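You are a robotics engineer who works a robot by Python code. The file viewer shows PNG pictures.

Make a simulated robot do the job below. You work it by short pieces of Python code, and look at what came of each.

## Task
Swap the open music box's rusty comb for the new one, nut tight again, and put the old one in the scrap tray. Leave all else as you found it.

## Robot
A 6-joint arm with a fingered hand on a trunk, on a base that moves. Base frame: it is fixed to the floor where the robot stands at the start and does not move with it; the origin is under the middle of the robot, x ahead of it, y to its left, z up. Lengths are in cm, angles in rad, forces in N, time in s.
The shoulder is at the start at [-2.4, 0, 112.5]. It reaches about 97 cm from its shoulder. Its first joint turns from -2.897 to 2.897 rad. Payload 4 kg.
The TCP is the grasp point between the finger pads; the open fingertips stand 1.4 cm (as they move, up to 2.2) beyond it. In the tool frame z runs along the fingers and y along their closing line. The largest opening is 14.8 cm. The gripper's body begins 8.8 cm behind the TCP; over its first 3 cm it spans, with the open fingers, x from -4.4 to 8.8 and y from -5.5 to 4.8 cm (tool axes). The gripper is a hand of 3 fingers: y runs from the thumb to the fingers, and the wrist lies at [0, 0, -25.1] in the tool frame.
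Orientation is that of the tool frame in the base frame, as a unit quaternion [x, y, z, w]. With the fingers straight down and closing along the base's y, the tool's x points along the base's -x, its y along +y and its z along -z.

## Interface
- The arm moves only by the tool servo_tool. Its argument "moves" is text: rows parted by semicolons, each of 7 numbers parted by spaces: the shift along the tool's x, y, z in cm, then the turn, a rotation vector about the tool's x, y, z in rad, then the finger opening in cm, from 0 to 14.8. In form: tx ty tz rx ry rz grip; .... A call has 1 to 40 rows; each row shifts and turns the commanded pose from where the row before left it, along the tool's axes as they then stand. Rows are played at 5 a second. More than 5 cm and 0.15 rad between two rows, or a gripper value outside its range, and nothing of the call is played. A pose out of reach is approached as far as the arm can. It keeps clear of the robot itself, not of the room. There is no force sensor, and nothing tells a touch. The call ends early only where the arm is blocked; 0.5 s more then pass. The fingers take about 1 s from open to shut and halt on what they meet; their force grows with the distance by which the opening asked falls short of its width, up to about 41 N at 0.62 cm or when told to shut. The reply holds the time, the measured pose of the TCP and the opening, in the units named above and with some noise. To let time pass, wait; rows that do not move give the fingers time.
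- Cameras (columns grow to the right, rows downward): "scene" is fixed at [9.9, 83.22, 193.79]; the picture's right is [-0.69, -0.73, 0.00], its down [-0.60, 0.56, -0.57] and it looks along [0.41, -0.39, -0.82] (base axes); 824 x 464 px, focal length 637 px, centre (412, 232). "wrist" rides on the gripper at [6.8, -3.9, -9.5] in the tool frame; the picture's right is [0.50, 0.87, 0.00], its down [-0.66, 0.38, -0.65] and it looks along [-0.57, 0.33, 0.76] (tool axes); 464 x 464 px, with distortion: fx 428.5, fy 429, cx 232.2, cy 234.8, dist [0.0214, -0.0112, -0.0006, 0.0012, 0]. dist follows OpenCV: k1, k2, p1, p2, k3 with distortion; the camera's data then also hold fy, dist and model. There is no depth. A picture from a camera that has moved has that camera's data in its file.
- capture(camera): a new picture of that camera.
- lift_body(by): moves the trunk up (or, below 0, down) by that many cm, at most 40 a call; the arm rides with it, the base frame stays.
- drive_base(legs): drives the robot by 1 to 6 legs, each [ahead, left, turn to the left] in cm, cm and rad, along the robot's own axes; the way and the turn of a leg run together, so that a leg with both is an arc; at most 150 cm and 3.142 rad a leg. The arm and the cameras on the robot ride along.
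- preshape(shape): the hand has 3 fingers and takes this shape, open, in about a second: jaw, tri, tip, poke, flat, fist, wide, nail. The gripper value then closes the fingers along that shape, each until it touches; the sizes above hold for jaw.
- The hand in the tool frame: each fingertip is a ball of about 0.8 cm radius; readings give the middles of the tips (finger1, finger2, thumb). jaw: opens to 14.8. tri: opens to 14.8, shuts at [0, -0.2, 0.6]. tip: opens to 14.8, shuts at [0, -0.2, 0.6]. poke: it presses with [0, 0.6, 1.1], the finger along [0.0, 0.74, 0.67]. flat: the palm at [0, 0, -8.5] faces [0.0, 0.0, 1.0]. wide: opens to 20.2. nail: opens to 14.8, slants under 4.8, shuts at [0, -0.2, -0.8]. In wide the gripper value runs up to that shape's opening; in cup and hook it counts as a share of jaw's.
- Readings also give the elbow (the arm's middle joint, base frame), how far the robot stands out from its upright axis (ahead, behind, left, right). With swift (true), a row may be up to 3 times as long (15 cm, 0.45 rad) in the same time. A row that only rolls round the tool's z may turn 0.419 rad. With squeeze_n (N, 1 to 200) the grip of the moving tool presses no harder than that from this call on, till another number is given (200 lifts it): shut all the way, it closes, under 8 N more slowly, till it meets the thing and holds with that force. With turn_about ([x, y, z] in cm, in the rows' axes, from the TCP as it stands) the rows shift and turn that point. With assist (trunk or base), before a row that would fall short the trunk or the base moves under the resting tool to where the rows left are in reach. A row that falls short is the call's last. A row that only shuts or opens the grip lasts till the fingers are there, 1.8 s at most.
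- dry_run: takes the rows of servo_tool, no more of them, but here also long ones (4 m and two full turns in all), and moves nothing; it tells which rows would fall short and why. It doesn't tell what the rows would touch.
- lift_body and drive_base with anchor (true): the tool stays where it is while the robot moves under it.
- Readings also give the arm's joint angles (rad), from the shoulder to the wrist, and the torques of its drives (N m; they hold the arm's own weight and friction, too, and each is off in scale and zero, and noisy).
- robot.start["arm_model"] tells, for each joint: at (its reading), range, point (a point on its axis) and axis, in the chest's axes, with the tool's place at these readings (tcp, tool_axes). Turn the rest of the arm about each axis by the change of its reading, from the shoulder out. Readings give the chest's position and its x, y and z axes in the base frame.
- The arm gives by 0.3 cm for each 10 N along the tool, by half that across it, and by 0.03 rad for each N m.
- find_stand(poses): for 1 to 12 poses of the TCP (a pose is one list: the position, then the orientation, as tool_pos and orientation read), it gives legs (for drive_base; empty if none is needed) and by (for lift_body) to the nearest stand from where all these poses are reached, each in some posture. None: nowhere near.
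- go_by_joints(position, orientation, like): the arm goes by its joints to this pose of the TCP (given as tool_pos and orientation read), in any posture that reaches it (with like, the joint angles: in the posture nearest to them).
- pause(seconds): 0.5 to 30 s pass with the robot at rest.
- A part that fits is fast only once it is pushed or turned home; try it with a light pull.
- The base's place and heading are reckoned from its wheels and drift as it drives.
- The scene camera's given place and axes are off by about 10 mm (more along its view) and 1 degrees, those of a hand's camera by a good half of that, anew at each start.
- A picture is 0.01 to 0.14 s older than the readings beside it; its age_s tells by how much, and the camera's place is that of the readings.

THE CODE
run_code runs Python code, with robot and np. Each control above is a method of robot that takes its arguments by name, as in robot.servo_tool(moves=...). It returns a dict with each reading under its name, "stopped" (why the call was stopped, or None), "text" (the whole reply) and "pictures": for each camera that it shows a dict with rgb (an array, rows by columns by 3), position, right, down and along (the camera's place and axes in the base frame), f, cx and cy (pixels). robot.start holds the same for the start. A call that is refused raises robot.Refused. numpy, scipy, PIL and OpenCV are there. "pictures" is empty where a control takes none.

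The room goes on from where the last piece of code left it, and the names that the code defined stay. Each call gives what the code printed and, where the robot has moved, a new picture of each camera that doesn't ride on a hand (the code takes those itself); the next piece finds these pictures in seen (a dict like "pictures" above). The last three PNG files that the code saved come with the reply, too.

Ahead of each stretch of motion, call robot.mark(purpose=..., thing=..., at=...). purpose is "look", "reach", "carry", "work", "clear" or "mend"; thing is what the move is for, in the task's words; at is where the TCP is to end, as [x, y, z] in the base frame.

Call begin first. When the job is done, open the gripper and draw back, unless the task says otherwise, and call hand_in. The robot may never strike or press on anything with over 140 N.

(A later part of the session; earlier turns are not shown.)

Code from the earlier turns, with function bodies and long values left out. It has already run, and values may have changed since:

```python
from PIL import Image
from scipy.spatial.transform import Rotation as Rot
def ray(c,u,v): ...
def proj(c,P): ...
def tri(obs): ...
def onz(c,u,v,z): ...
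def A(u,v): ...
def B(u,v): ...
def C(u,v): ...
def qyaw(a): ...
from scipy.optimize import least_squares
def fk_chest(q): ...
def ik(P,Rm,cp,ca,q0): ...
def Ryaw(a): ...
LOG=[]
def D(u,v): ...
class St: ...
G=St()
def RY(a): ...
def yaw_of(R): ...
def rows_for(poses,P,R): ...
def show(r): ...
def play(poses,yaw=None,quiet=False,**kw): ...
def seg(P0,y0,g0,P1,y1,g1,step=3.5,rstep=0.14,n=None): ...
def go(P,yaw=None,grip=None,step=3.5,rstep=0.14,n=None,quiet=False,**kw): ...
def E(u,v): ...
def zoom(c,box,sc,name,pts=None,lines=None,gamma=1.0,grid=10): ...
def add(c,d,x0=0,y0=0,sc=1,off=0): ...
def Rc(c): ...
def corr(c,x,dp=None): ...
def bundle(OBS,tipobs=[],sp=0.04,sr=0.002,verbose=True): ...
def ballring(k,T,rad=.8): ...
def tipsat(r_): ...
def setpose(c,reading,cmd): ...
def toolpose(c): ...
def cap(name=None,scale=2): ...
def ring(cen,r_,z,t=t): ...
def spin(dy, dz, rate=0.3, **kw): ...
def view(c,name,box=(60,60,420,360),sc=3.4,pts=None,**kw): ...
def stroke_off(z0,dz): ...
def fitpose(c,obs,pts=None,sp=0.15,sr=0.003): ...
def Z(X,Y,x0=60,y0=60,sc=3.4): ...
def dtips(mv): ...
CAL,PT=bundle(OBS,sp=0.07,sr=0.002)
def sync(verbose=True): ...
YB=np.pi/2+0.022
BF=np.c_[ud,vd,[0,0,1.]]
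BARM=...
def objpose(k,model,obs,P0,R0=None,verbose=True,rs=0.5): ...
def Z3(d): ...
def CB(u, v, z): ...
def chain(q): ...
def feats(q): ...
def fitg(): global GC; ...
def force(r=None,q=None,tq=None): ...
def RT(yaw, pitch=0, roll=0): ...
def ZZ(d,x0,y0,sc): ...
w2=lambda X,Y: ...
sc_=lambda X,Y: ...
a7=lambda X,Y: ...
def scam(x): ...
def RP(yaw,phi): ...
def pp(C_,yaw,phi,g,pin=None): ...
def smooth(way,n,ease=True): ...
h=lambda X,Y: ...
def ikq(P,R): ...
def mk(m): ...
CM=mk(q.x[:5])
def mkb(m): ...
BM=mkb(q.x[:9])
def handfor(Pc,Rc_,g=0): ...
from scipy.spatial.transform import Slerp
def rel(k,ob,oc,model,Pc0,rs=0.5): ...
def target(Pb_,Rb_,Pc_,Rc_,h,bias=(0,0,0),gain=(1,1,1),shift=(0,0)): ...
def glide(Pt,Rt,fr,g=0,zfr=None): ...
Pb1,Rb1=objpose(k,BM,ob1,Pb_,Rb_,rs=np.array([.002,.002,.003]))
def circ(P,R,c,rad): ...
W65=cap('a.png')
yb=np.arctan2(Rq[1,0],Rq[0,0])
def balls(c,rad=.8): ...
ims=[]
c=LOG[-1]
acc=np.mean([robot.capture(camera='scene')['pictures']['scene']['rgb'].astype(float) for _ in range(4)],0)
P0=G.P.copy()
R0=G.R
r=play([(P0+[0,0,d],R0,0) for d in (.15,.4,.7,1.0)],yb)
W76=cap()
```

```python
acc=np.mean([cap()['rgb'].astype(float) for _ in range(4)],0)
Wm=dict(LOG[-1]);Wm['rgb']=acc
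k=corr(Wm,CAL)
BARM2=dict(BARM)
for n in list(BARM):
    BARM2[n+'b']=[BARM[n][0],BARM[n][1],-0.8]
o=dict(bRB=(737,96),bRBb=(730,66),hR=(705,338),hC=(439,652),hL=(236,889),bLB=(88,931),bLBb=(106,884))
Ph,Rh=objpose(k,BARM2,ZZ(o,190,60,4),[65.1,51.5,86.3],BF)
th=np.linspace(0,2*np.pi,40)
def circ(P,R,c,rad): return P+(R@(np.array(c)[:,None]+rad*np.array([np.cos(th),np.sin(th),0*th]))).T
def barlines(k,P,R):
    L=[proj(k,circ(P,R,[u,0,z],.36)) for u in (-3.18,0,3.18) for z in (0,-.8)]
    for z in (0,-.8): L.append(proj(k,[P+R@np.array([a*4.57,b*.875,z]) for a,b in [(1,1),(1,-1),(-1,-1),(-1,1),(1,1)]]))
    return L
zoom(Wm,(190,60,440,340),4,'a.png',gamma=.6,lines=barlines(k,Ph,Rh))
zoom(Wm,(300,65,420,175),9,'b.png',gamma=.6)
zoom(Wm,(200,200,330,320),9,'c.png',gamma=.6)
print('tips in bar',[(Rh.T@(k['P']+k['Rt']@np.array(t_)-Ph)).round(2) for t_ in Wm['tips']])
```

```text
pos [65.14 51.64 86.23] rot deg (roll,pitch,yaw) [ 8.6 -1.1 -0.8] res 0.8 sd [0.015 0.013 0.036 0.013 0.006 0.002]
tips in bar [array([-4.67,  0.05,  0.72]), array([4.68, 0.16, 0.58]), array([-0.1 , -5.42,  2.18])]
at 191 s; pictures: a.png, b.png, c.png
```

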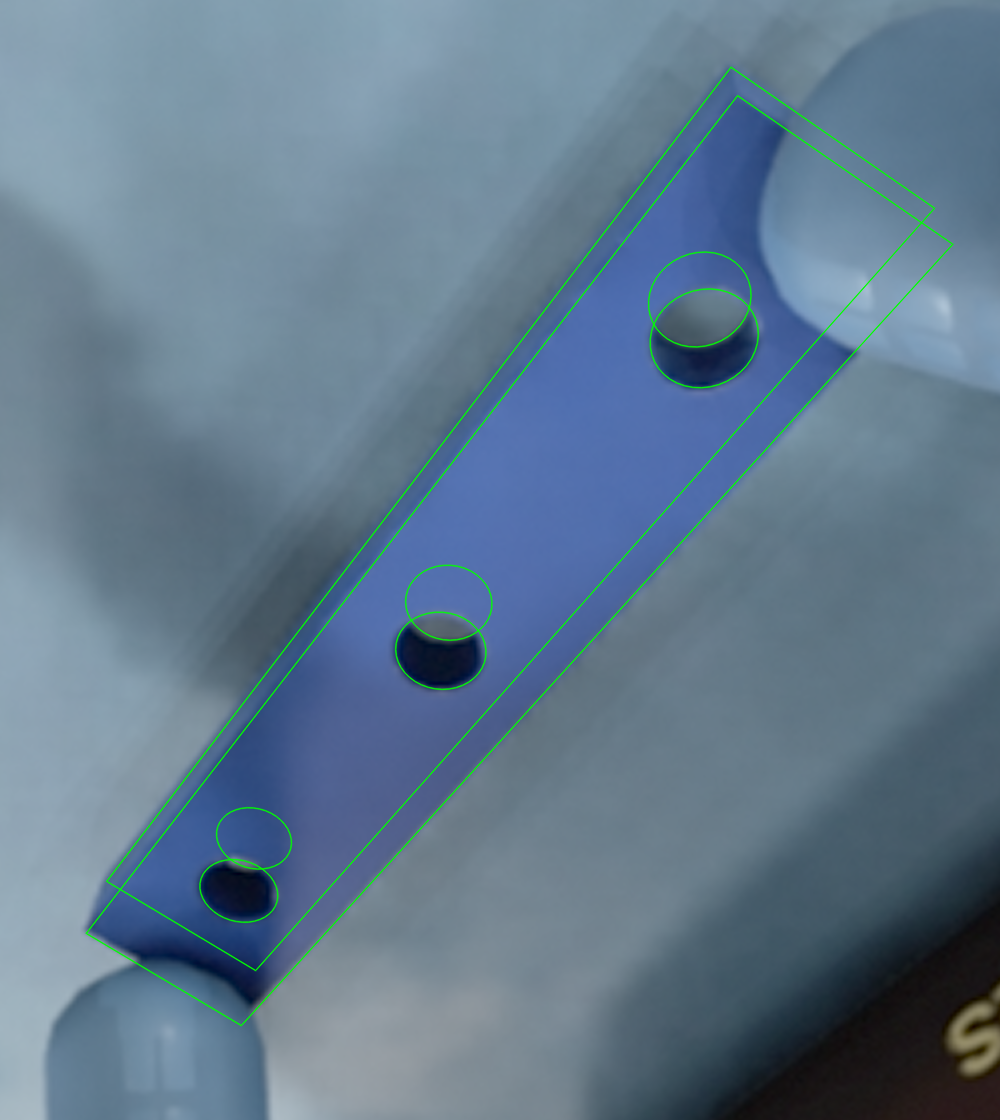

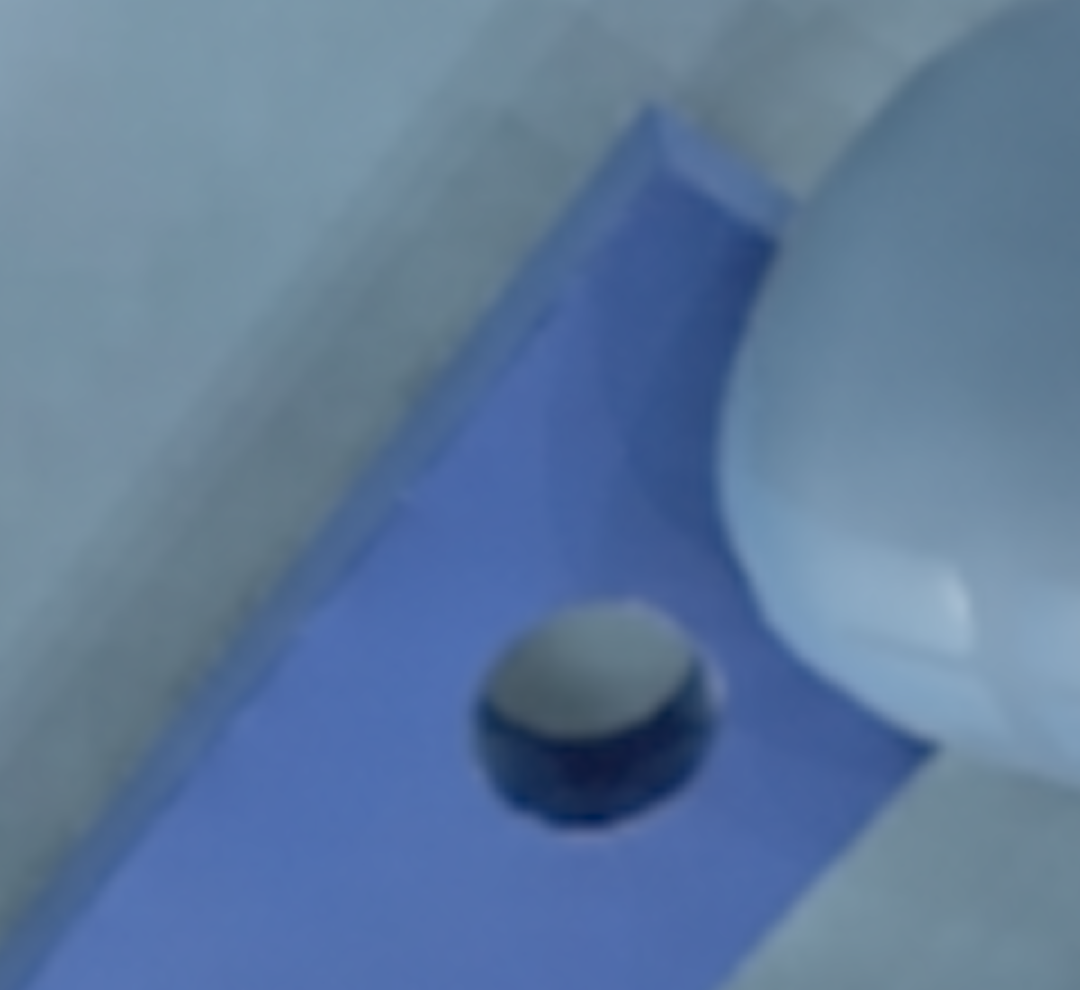

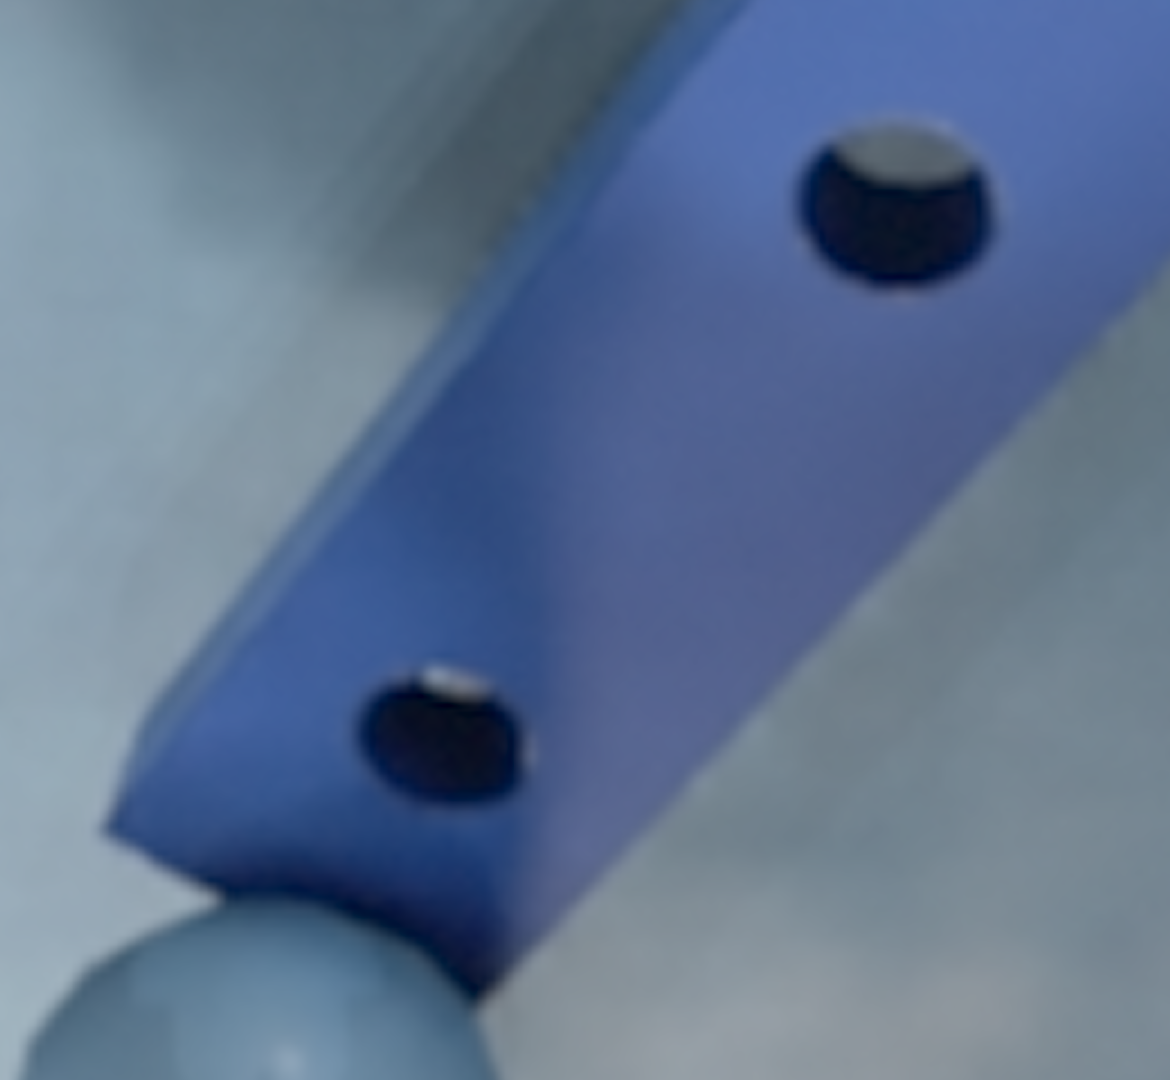

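```python
Pt,Rt=target(Pb1,Rb1,Ph,Rh,2.8)
print(Pt.round(2),Rt.as_quat().round(4),ikq(Pt,Rt))
armB=G.R.inv().apply(Ph-G.P)   # bar centre in the commanded tool frame
Cend=Pt+Rt.apply(armB);print(Cend)
way=smooth([Ph,[64.7,51.45,89.0],[63.0,50.9,92.3],[59.5,49.9,94.3],Cend],16)
sl=Slerp([0,1],Rot.concatenate([G.R,Rt]))
fr=np.clip(np.arange(1,17)/14,0,1);fr=fr*fr*(3-2*fr)
ps=[(w_-sl(a).apply(armB),sl(a),0) for w_,a in zip(way,fr)]
d=robot.dry_run(moves=rows_for(ps,G.P,G.R));print(d['text'][:600])
print(way.round(1))
```

```text
[56.44 48.52 96.13] [-0.7036  0.6998 -0.0911  0.0833] [-0.747  0.453  1.815 -0.476  0.697 -1.827]
[54.62669232 48.62971377 94.28472591]
every row is in reach
fingertips at the last pose, as now bent (base frame): [[54.7, 43.9, 95.1], [54.5, 53.3, 95.0], [60.1, 48.6, 96.5]]
[[65.1 51.6 86.7]
 [65.  51.6 87.4]
 [64.9 51.5 88.2]
 [64.7 51.4 89.2]
 [64.3 51.3 90.2]
 [63.7 51.1 91.4]
 [63.  50.9 92.3]
 [62.1 50.6 93.2]
 [60.9 50.3 93.9]
 [59.7 50.  94.3]
 [58.6 49.7 94.3]
 [57.6 49.4 94.3]
 [56.6 49.1 94.3]
 [55.8 48.9 94.3]
 [55.1 48.7 94.3]
 [54.6 48.6 94.3]]
at 194 s; pictures: scene
```

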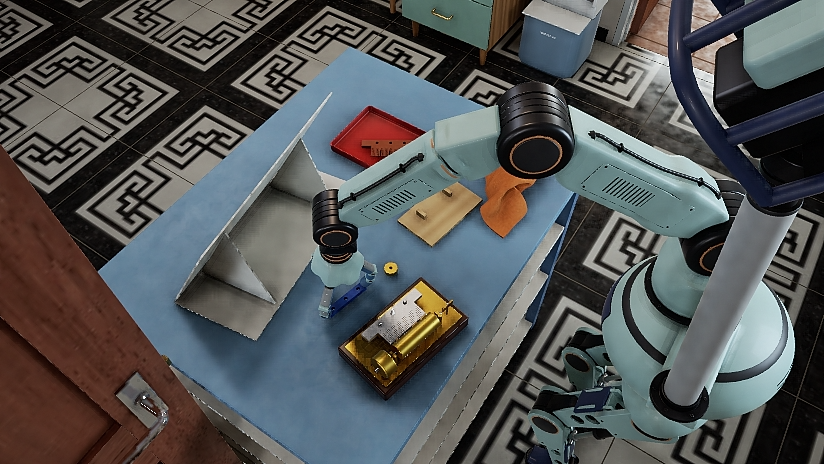

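```python
robot.mark(purpose='carry',thing='clamp bar',at=[56.4,48.5,93.4])
r=play(ps,YB);print(force(r))
W77=cap()
k=corr(W77,CAL)
Rrel=corr(Wm,CAL)['Rt'].T@Rh;Prel=corr(Wm,CAL)['Rt'].T@(Ph-corr(Wm,CAL)['P'])
def barnow(k): return k['P']+k['Rt']@Prel,k['Rt']@Rrel
print(barnow(k)[0])
zoom(W77,(170,20,450,340),3.6,'a.png',gamma=.65,lines=barlines(k,*barnow(k)),pts=proj(k,[Pb1+Rb1@np.array(BM[n]) for n in BM]))
zoom(W77,(170,20,450,340),3.6,'b.png',gamma=.65)
print(BM);print(CM)
```

```text
t 197.1 pos [56.42, 48.44, 96.13] cmd [56.44 48.52 96.13] q [0.703, -0.701, 0.092, -0.083] yaw 1.572/1.593 open 7.44 stopped None
  tips [[4.54, 1.88, 0.65], [-4.81, 2.1, 0.58], [-0.07, -3.74, 0.51]] j [-0.749, 0.454, 0.0, 1.813, -0.476, 0.702, -1.824] tq [-1.24, -17.55, 0.09, -6.87, -0.32, 0.03, 0.01]
(array([-0.2, -0.1, -1.5]), array([-0.19, -0.48, -0.65, -0.11,  0.  , -0.04]))
[54.6959162  48.63787439 94.36683679]
{'pinL': [3.18, 0, np.float64(-0.05563189148686904)], 'pinR': [-3.18, 0, np.float64(-0.05563189148686904)], 'stud': [0, 0, np.float64(0.9366926928384087)], 'kRB': [np.float64(-4.103634802237427), np.float64(-0.9249395136415788), np.float64(-1.6957735276566759)], 'kRF': [np.float64(-4.103634802237427), np.float64(0.9249395136415788), np.float64(-1.6957735276566759)], 'kLB': [np.float64(4.103634802237427), np.float64(-0.9249395136415788), np.float64(-1.6957735276566759)], 'kLF': [np.float64(4.103634802237427), np.float64(0.9249395136415788), np.float64(-1.6957735276566759)], 'kLBb': [np.float64(4.103634802237427), np.float64(-0.9249395136415788), np.float64(-3.5505604688237704)], 'kRBb': [np.float64(-4.103634802237427), np.float64(-0.9249395136415788), np.float64(-3.5505604688237704)], 'pRB': [np.float64(-9.824321338995256), np.float64(-2.436237026008971), np.float64(-3.5505604688237704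)], 'pLB': [np.float64(9.753137234243537), np.float64(-2.436237026008971), np.float64(-3.5505604688237704)], 'bLB': [4.57, -0.875, 0], 'bLF': [4.57, 0.875, 0], 'bRB': [-4.57, -0.875, 0], 'bRF': [-4.57, 0.875, 0], 'hL': [3.18, 0, 0], 'hR': [-3.18, 0, 0]}
{'hL': [3.18, 0, 0], 'hR': [-3.18, 0, 0], 'hC': [0, 0, 0], 'eLB': [np.float64(6.745688262919422), np.float64(-1.0007945123572592), 0], 'eLF': [np.float64(6.745688262919422), np.float64(1.0007945123572592), 0], 'eRB': [np.float64(-6.745688262919422), np.float64(-1.0007945123572592), 0], 'eRF': [np.float64(-6.745688262919422), np.float64(1.0007945123572592), 0], 'iL': [np.float64(4.512147312520345), np.float64(1.0007945123572592), 0], 'iR': [np.float64(-4.512147312520345), np.float64(1.0007945123572592), 0], 'tL': [np.float64(4.512147312520345), np.float64(4.315389589977342), 0], 'tR': [np.float64(-4.512147312520345), np.float64(4.315389589977342), 0], 'eLBb': [np.float64(6.745688262919422), np.float64(-1.0007945123572592), np.float64(-0.8607971774180974)]}
at 197 s; pictures: scene, a.png, b.png
```

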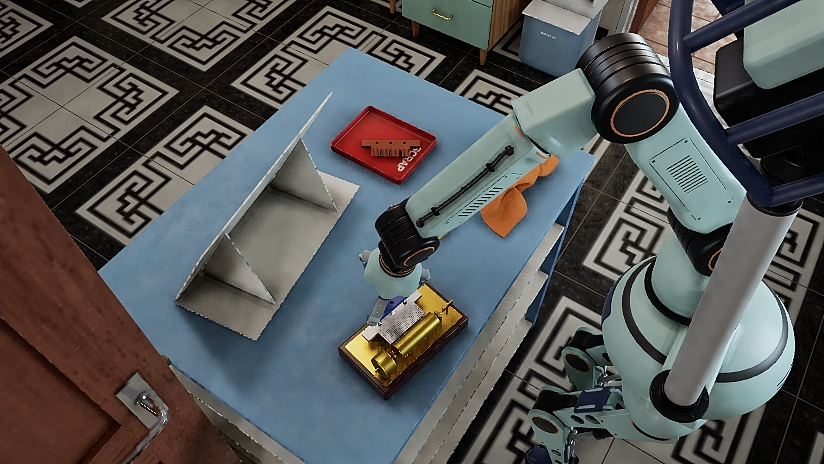

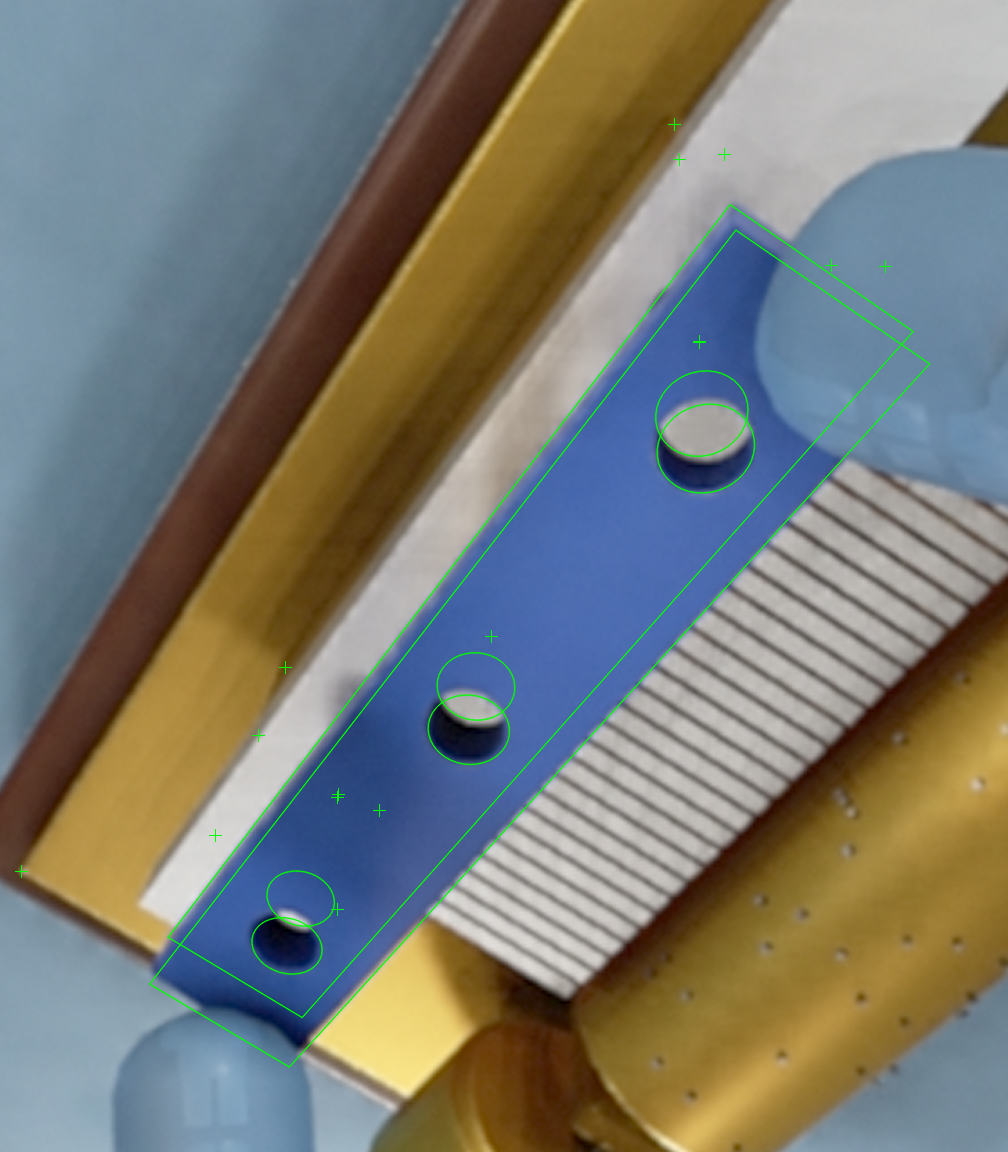

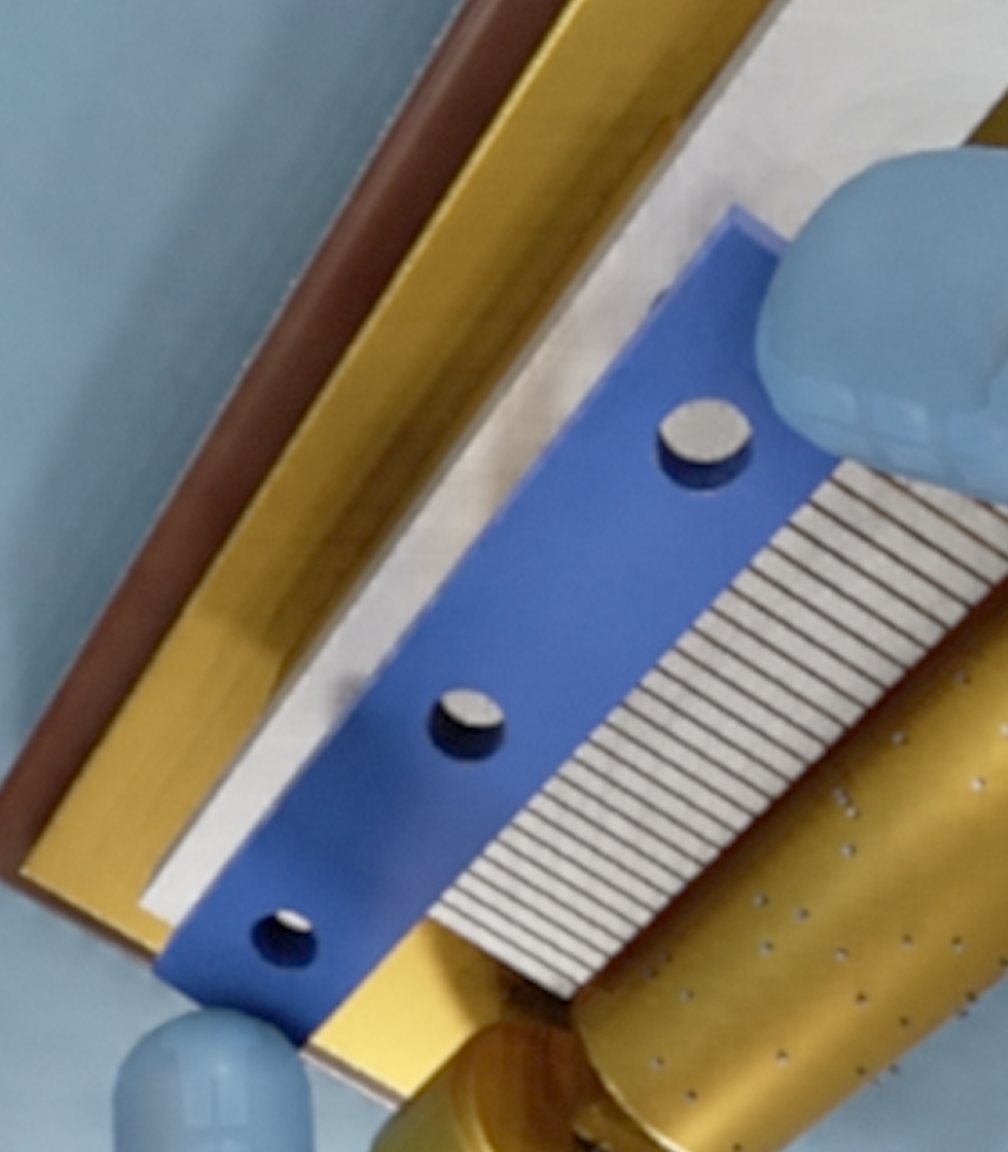

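```python
W78=cap();k=corr(W78,CAL)
o=dict(bRB=(736,229),bRBb=(735,203),hR=(705,444),hC=(467,724),hL=(285,939),bLB=(153,970))
Ph,Rh=objpose(k,BARM2,ZZ(o,170,20,3.6),[54.7,48.6,94.3],BF)
zoom(W78,(120,0,464,360),3.2,'a.png',gamma=.65,lines=barlines(k,Ph,Rh))
k65=corr(W65,CAL)
zoom(W65,(120,0,464,420),3,'b.png',gamma=.65,pts=proj(k65,[Pb1+Rb1@np.array(BM[n]) for n in list(BM)[:11]]+[Pb1+Rb1@(np.array(CM[n])+[0,0,-.82]) for n in CM]))
print(np.abs(W78['rgb'].astype(float)-W77['rgb']).mean())
```

```text
pos [54.71 48.64 94.27] rot deg (roll,pitch,yaw) [ 3.3  0.3 -0.7] res 0.6 sd [0.01  0.013 0.039 0.016 0.007 0.002]
5.414012955806579
at 199 s; pictures: a.png, b.png
```

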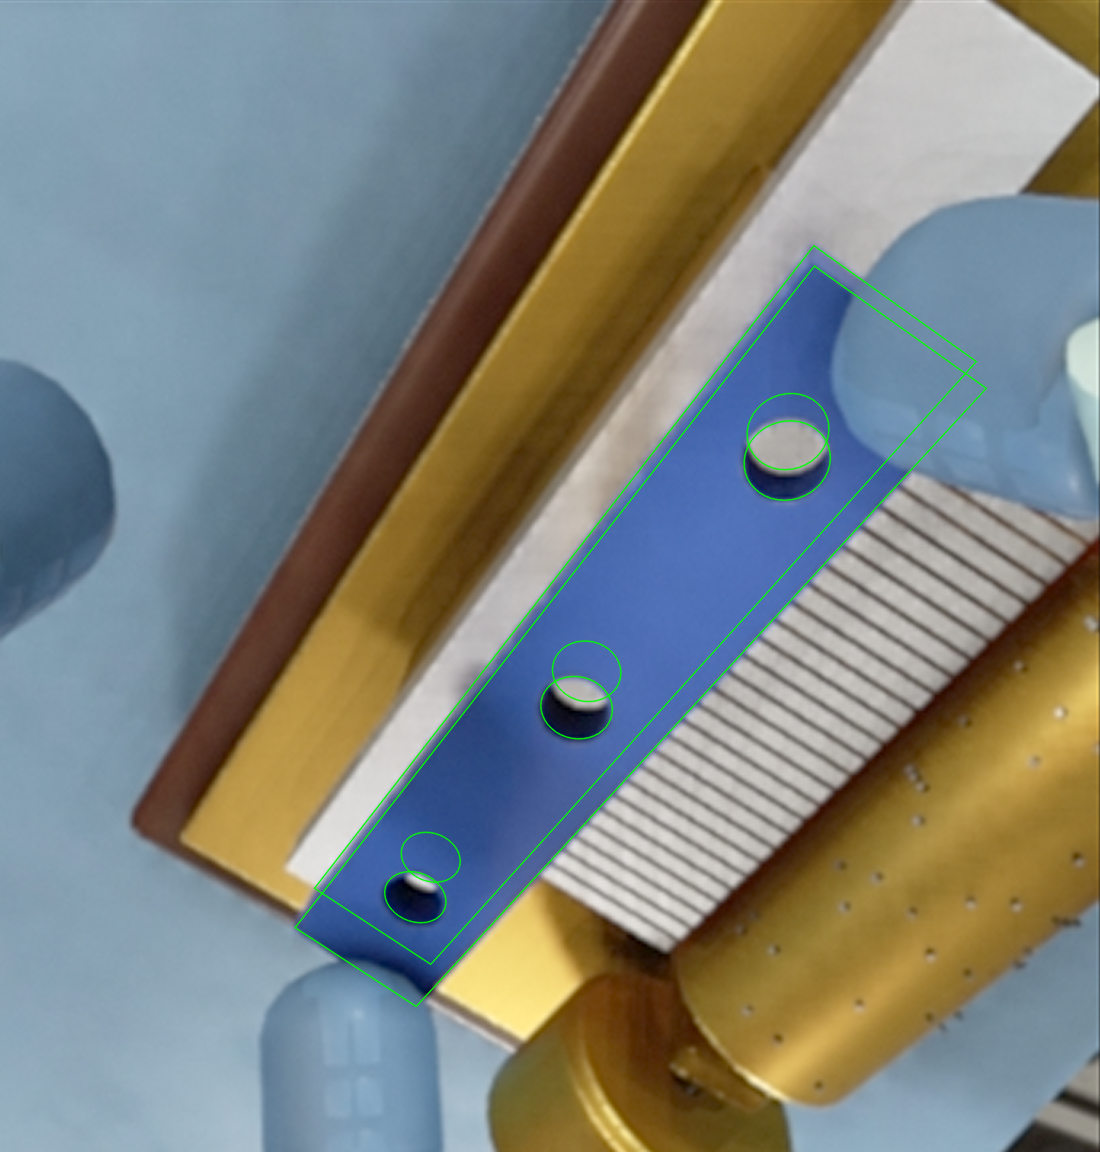

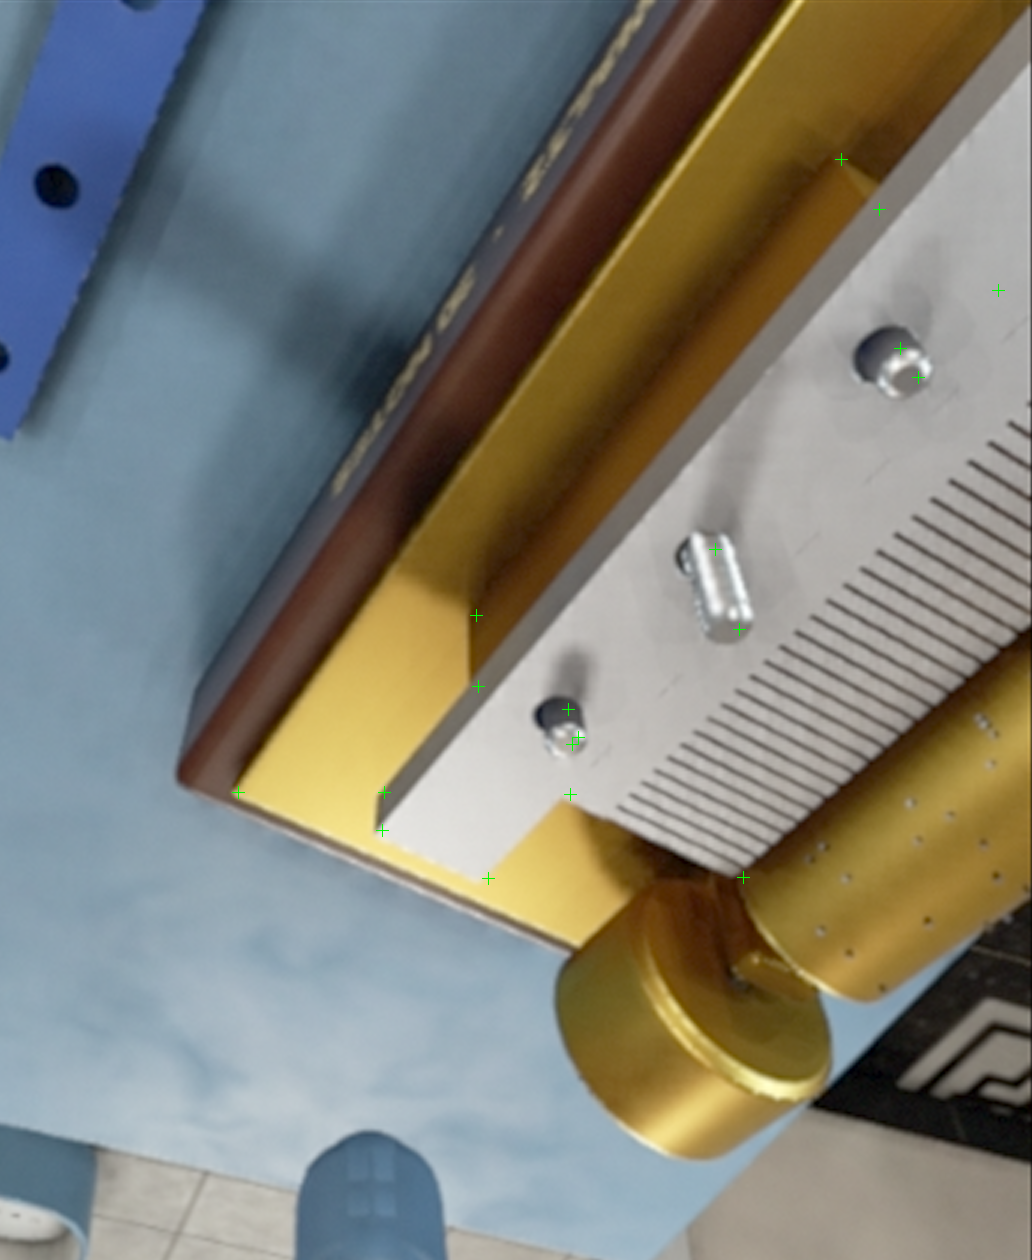

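```python
from scipy.ndimage import map_coordinates,gaussian_filter
def line3(a,b,n): return [(np.array(a,float)+(np.array(b,float)-a)*s,np.array(b,float)-a) for s in np.linspace(0,1,n)]
def arc3(c,rad,a0,a1,n): return [(np.array(c,float)+rad*np.array([np.cos(a),np.sin(a),0]),np.array([-np.sin(a),np.cos(a),0])) for a in np.radians(np.linspace(a0,a1,n))]
def edges(k,S,P,R,w):
    X=np.array([s[0] for s in S]);T=np.array([s[1]/np.linalg.norm(s[1]) for s in S])
    p=proj(k,P+X@R.T);t_=proj(k,P+(X+.01*T)@R.T)-p;t_/=np.linalg.norm(t_,axis=1)[:,None];n=t_[:,::-1]*[1,-1]
    img=gaussian_filter(np.sqrt(k['rgb'].astype(float)+5),(.6,.6,0));s=np.arange(-w-.5,w+.51,.125)
    q=p[:,None]+n[:,None]*s[None,:,None]
    v=np.stack([map_coordinates(img[...,c_],[q[...,1],q[...,0]],order=3,mode='nearest') for c_ in range(3)],-1)
    g=np.linalg.norm(v[:,8:]-v[:,:-8],axis=-1);i=g.argmax(1);ok=(i>0)&(i<g.shape[1]-1)&(g.max(1)>.25)
    return X[ok],(p+n*s[4:-4][i][:,None])[ok],n[ok]
def edgefit(k,S,P,R,rs=(.5,.5,.5),ws=(3,2,1.5,1.5),verbose=True,pts=None):
    R0=R;x=np.r_[P,0,0,0]
    for w in ws:
        X,q,n=edges(k,S,x[:3],R0@Rot.from_rotvec(x[3:]).as_matrix(),w)
        def f(x):
            Rr=R0@Rot.from_rotvec(x[3:]).as_matrix()
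            e=((proj(k,x[:3]+X@Rr.T)-q)*n).sum(1)/.4
            ex=np.ravel([(proj(k,x[:3]+Rr@np.array(m_,float))[0]-uv)/.3 for m_,uv in pts]) if pts else []
            return np.r_[e,ex,x[3:]/np.array(rs)]
        s=least_squares(f,x,loss='soft_l1');x=s.x
    R=R0@Rot.from_rotvec(x[3:]).as_matrix()
    if verbose: print('edgefit',x[:3].round(3),np.degrees(Rot.from_matrix(BF.T@R).as_rotvec()).round(2),'n',len(X),'/',len(S),'rms',(np.sqrt(np.mean(s.fun[:len(X)]**2))*.4).round(2))
    return x[:3],R,q
SB=sum([arc3([u,0,0],.36,0,345,24) for u in (-3.18,0,3.18)],[])+arc3([-3.18,0,-.8],.36,-50,70,9)+arc3([0,0,-.8],.36,-35,50,7)+arc3([3.18,0,-.8],.36,-20,30,4)
SB+=line3([-3.0,.875,0],[4.2,.875,0],25)+line3([-4.3,-.875,-.8],[4.2,-.875,-.8],25)+line3([-4.57,-.8,0],[-4.57,-.55,0],3)+line3([-4.57,-.8,-.8],[-4.57,-.5,-.8],3)+line3([4.57,-.8,0],[4.57,-.4,0],4)
km=corr(Wm,CAL);Pm_,Rm_,q_=edgefit(km,SB,km['P']+km['Rt']@Prel,km['Rt']@Rrel)
W79=cap();k=corr(W79,CAL)
Ph,Rh,q=edgefit(k,SB,Ph,Rh)
zoom(W79,(190,60,440,340),4,'a.png',gamma=.65,lines=barlines(k,Ph,Rh))
zoom(W79,(190,60,440,340),4,'b.png',gamma=.65,pts=q)
```

```text
edgefit [65.198 51.603 86.352] [ 7.26 -0.16 -0.69] n 147 / 152 rms 0.57
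edgefit [54.741 48.62  94.369] [ 5.16  0.52 -0.5 ] n 139 / 152 rms 0.49
at 201 s; pictures: a.png, b.png
```

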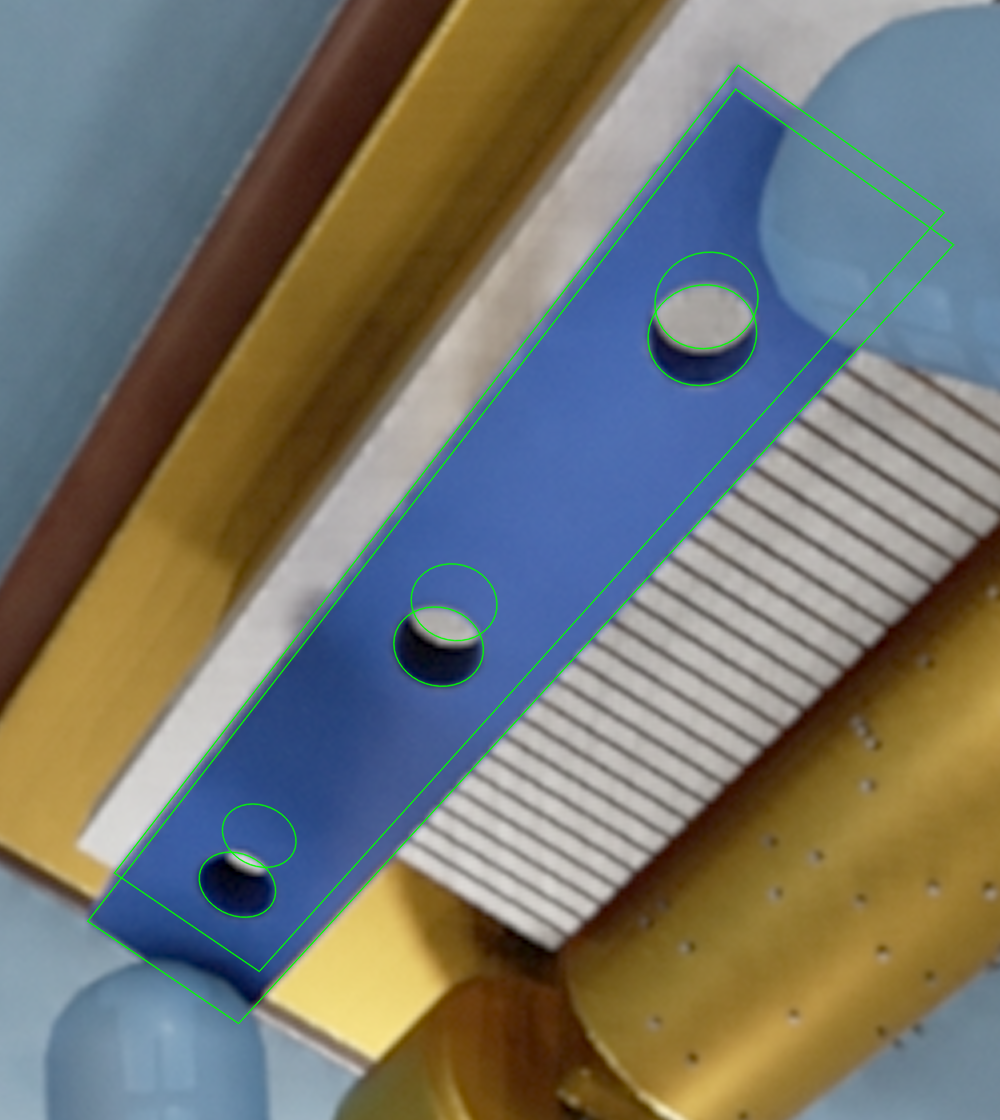

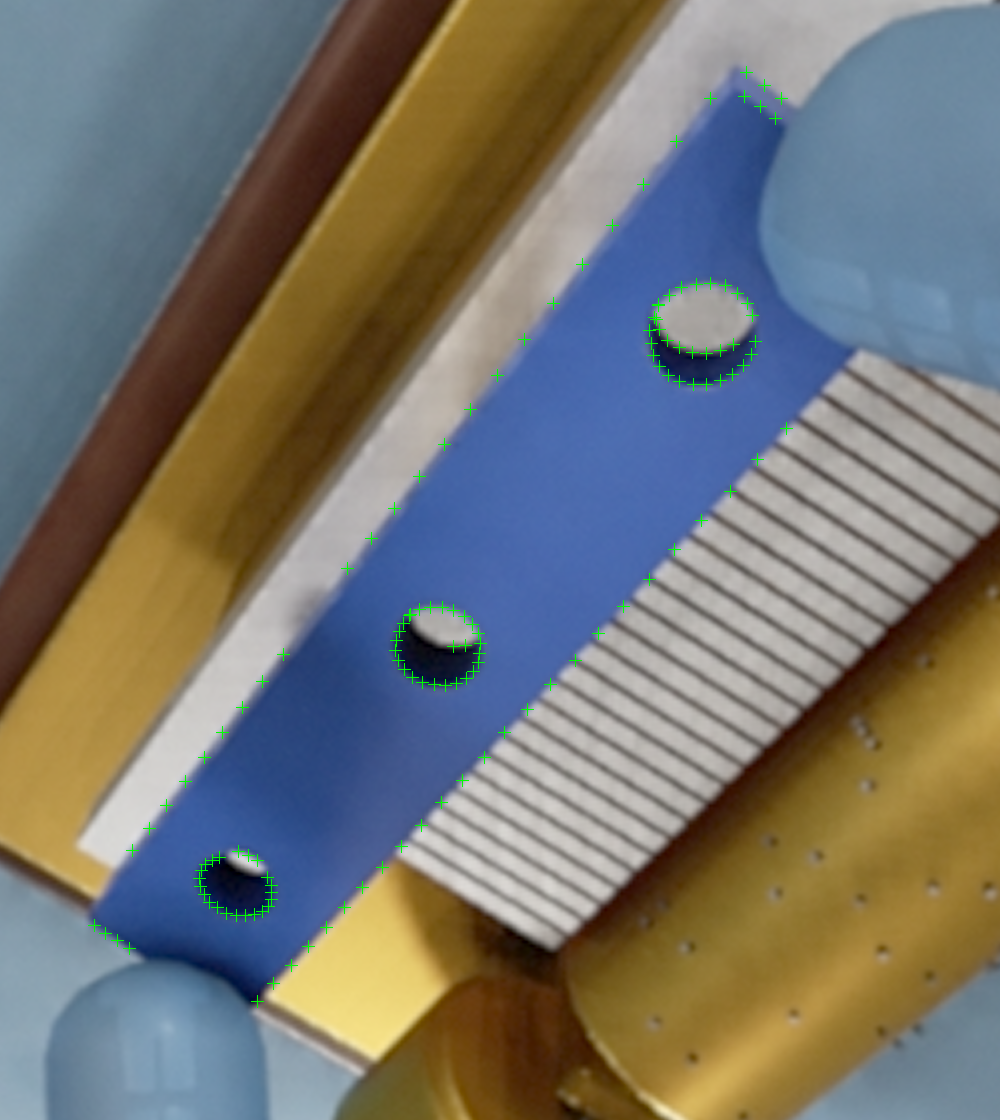

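```python
ob65=ZZ(dict(pinR=(907,377),stud=(727,630),pinL=(569,742),kRBb=(838,158),kLBb=(470,617),pLB=(236,793)),120,0,3)
Pb65,Rb65=objpose(k65,BM,ob65,Pb1,rs=np.array([.005,.005,.05]))
oc65=ZZ(dict(eLB=(376,829),eLBb=(378,795),eLF=(481,881),iL=(562,799),tL=(735,877),hR=(888,355),hL=(560,716)),120,0,3)
Pc65,Rc65=objpose(k65,CM,oc65,Pb1-[0,0,.82],rs=np.array([.005,.005,.05]))
print('comb in box',(Rb65.T@(Pc65-Pb65)).round(3),np.degrees(Rot.from_matrix(Rb65.T@Rc65).as_rotvec()).round(2))
e_=6.7457;t_=4.512
SC65=line3([-4.5,-1,-.86],[6.5,-1,-.86],30)+line3([-5,-1,0],[6.5,-1,0],30)+line3([e_,-.8,0],[e_,.8,0],6)+line3([4.8,1,0],[6.5,1,0],6)+line3([t_,1.3,0],[t_,4.1,0],10)+line3([-.5,4.315,0],[4.3,4.315,0],15)
Pc65e,Rc65e,q65=edgefit(k65,SC65,Pc65,Rc65,rs=(.005,.005,.05))
SC=line3([-6,-1,-.86],[6.5,-1,-.86],30)+line3([e_,-.9,0],[e_,-.5,0],3)+line3([t_,1.3,0],[t_,4.1,0],10)+line3([-.5,4.315,0],[4.3,4.315,0],15)+line3([-e_,-.1,0],[-e_,.9,0],6)+line3([-6.6,1,0],[-5.5,1,0],6)
Pc2,Rc2,q2=edgefit(k,SC,Pb1-[0,0,.82],Rb1,rs=(.005,.005,.05),ws=(5,3,2,1.5))
ob=ZZ(dict(pLB=(183,839),kRBb=(759,166),kLBb=(411,655)),120,0,3.2)
Pb2p,Rb2p=objpose(k,BM,ob,Pb1,rs=np.array([.003,.003,.02]))
Rb2=Rc2@Rc65e.T@Rb65;Pb2=Pc2+Rc2@Rc65e.T@(Pb65-Pc65e);print('box now',Pb2.round(3),np.degrees(Rot.from_matrix(BF.T@Rb2).as_rotvec()).round(2))
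print('bar hole bottoms in box frame',[(Rb2.T@(Ph+Rh@np.array([u,0,-.8])-Pb2)).round(3) for u in (-3.18,0,3.18)])
zoom(W79,(120,0,464,360),3.2,'a.png',gamma=.65,pts=np.r_[q2,proj(k,[Pb2+Rb2@np.array(BM[n]) for n in list(BM)[:11]])])
zoom(W65,(120,0,464,420),3,'b.png',gamma=.65,pts=np.r_[q65,proj(k65,[Pb65+Rb65@np.array(BM[n]) for n in list(BM)[:11]])])
```

```text
pos [54.7  48.69 91.54] rot deg (roll,pitch,yaw) [ 0.6 -0.  -0.1] res 1.3 sd [0.018 0.012 0.031 0.003 0.002 0.002]
pos [54.66 48.78 90.71] rot deg (roll,pitch,yaw) [-0.1  0.2 -0.2] res 1.1 sd [0.027 0.018 0.045 0.004 0.004 0.003]
comb in box [ 0.089  0.027 -0.826] [-0.64  0.22 -0.11]
edgefit [54.738 48.762 90.799] [-0.96 -0.16 -0.14] n 97 / 97 rms 0.25
edgefit [54.456 48.614 90.278] [ 0.08 -5.21 -0.95] n 58 / 70 rms 0.51
pos [54.64 48.58 91.61] rot deg (roll,pitch,yaw) [0.  0.1 0.1] res 1.0 sd [0.017 0.017 0.048 0.003 0.003 0.002]
box now [54.427 48.48  91.01 ] [ 1.61 -5.09 -0.86]
bar hole bottoms in box frame [array([-2.808, -0.185,  2.859]), array([ 0.356, -0.169,  2.547]), array([ 3.521, -0.153,  2.235])]
at 201 s; pictures: a.png, b.png
```

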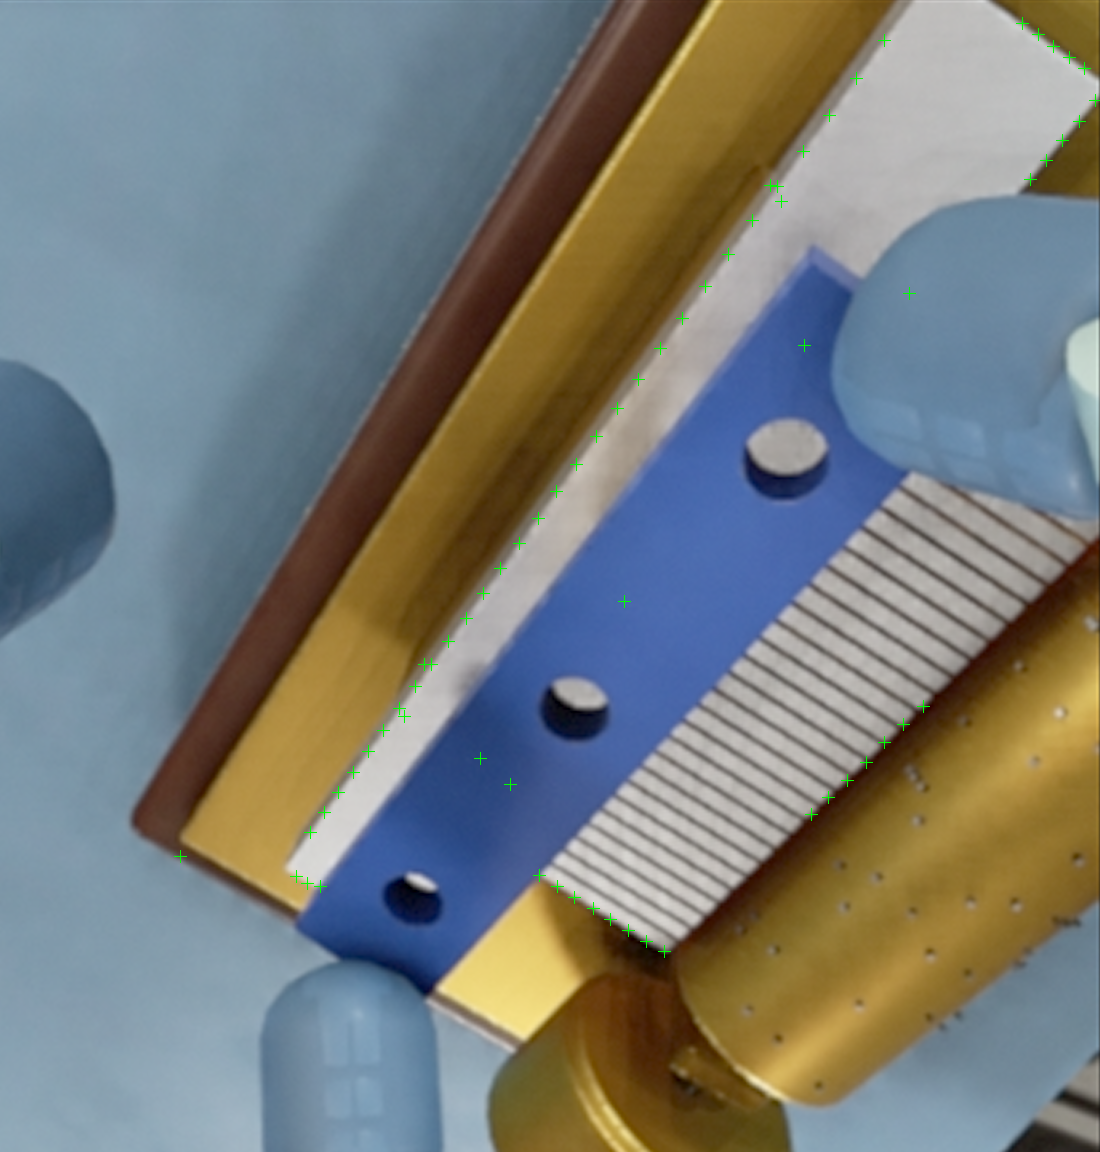

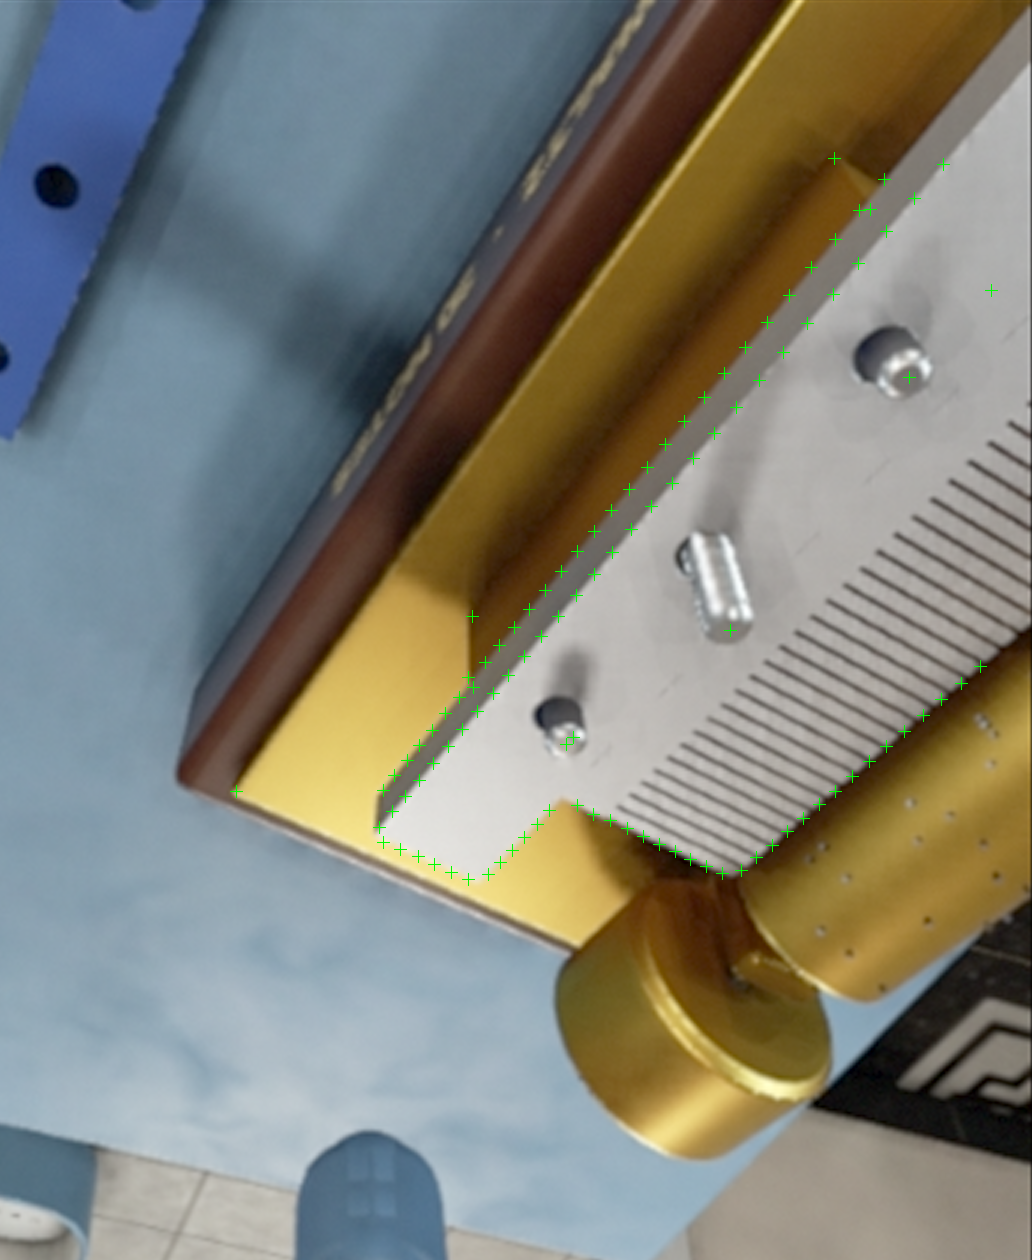

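```python
SC=line3([-6,-1,0],[6.5,-1,0],30)+line3([e_,-.9,0],[e_,-.5,0],3)+line3([t_,1.3,0],[t_,4.1,0],10)+line3([-.5,4.315,0],[4.3,4.315,0],15)+line3([-e_,-.1,0],[-e_,.9,0],6)+line3([-6.6,1,0],[-5.5,1,0],6)
Pc65e,Rc65e,q65=edgefit(k65,SC65,Pc65,Rc65,rs=(.0005,.0005,.05))
Pc2,Rc2,q2=edgefit(k,SC,Pb2p+[0,.09,-.82],Rb1,rs=(.0005,.0005,.05),ws=(4,3,2,1.5))
Pb65,Rb65=objpose(k65,BM,ob65,Pb1,rs=np.array([.001,.001,.05]))
off=Rc65e.T@(Pb65-Pc65e);print('box origin in comb',off.round(3))
Rb2=Rc2@Rc65e.T@Rb65;Pb2=Pc2+Rc2@off;print('box now',Pb2.round(3),np.degrees(Rot.from_matrix(BF.T@Rb2).as_rotvec()).round(2))
for P_,R_ in [(Pb2,Rb2),(Pb2p,Rb2p)]:
    print('bar hole bottoms in box frame',[(R_.T@(Ph+Rh@np.array([u,0,-.8])-P_)).round(3) for u in (-3.18,0,3.18)])
zoom(W79,(120,0,464,360),3.2,'a.png',gamma=.65,pts=np.r_[q2,proj(k,[Pb2+Rb2@np.array(BM[n]) for n in list(BM)[:11]])])
```

```text
edgefit [54.675 48.865 90.671] [-0.1   0.18  0.06] n 96 / 97 rms 0.35
edgefit [54.631 48.663 90.603] [ 0.2  -0.31 -0.32] n 63 / 70 rms 0.38
pos [54.67 48.7  91.51] rot deg (roll,pitch,yaw) [ 0.   0.  -0.1] res 1.7 sd [0.015 0.011 0.027 0.001 0.001 0.002]
box origin in comb [-0.167  0.005  0.843]
box now [54.632 48.492 91.445] [ 0.34 -0.49 -0.48]
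bar hole bottoms in box frame [array([-3.042, -0.026,  2.184]), array([ 0.137, -0.026,  2.127]), array([ 3.317, -0.027,  2.07 ])]
bar hole bottoms in box frame [array([-3.156,  0.006,  1.994]), array([ 0.024, -0.027,  1.968]), array([ 3.204, -0.06 ,  1.941])]
at 201 s; pictures: a.png
```

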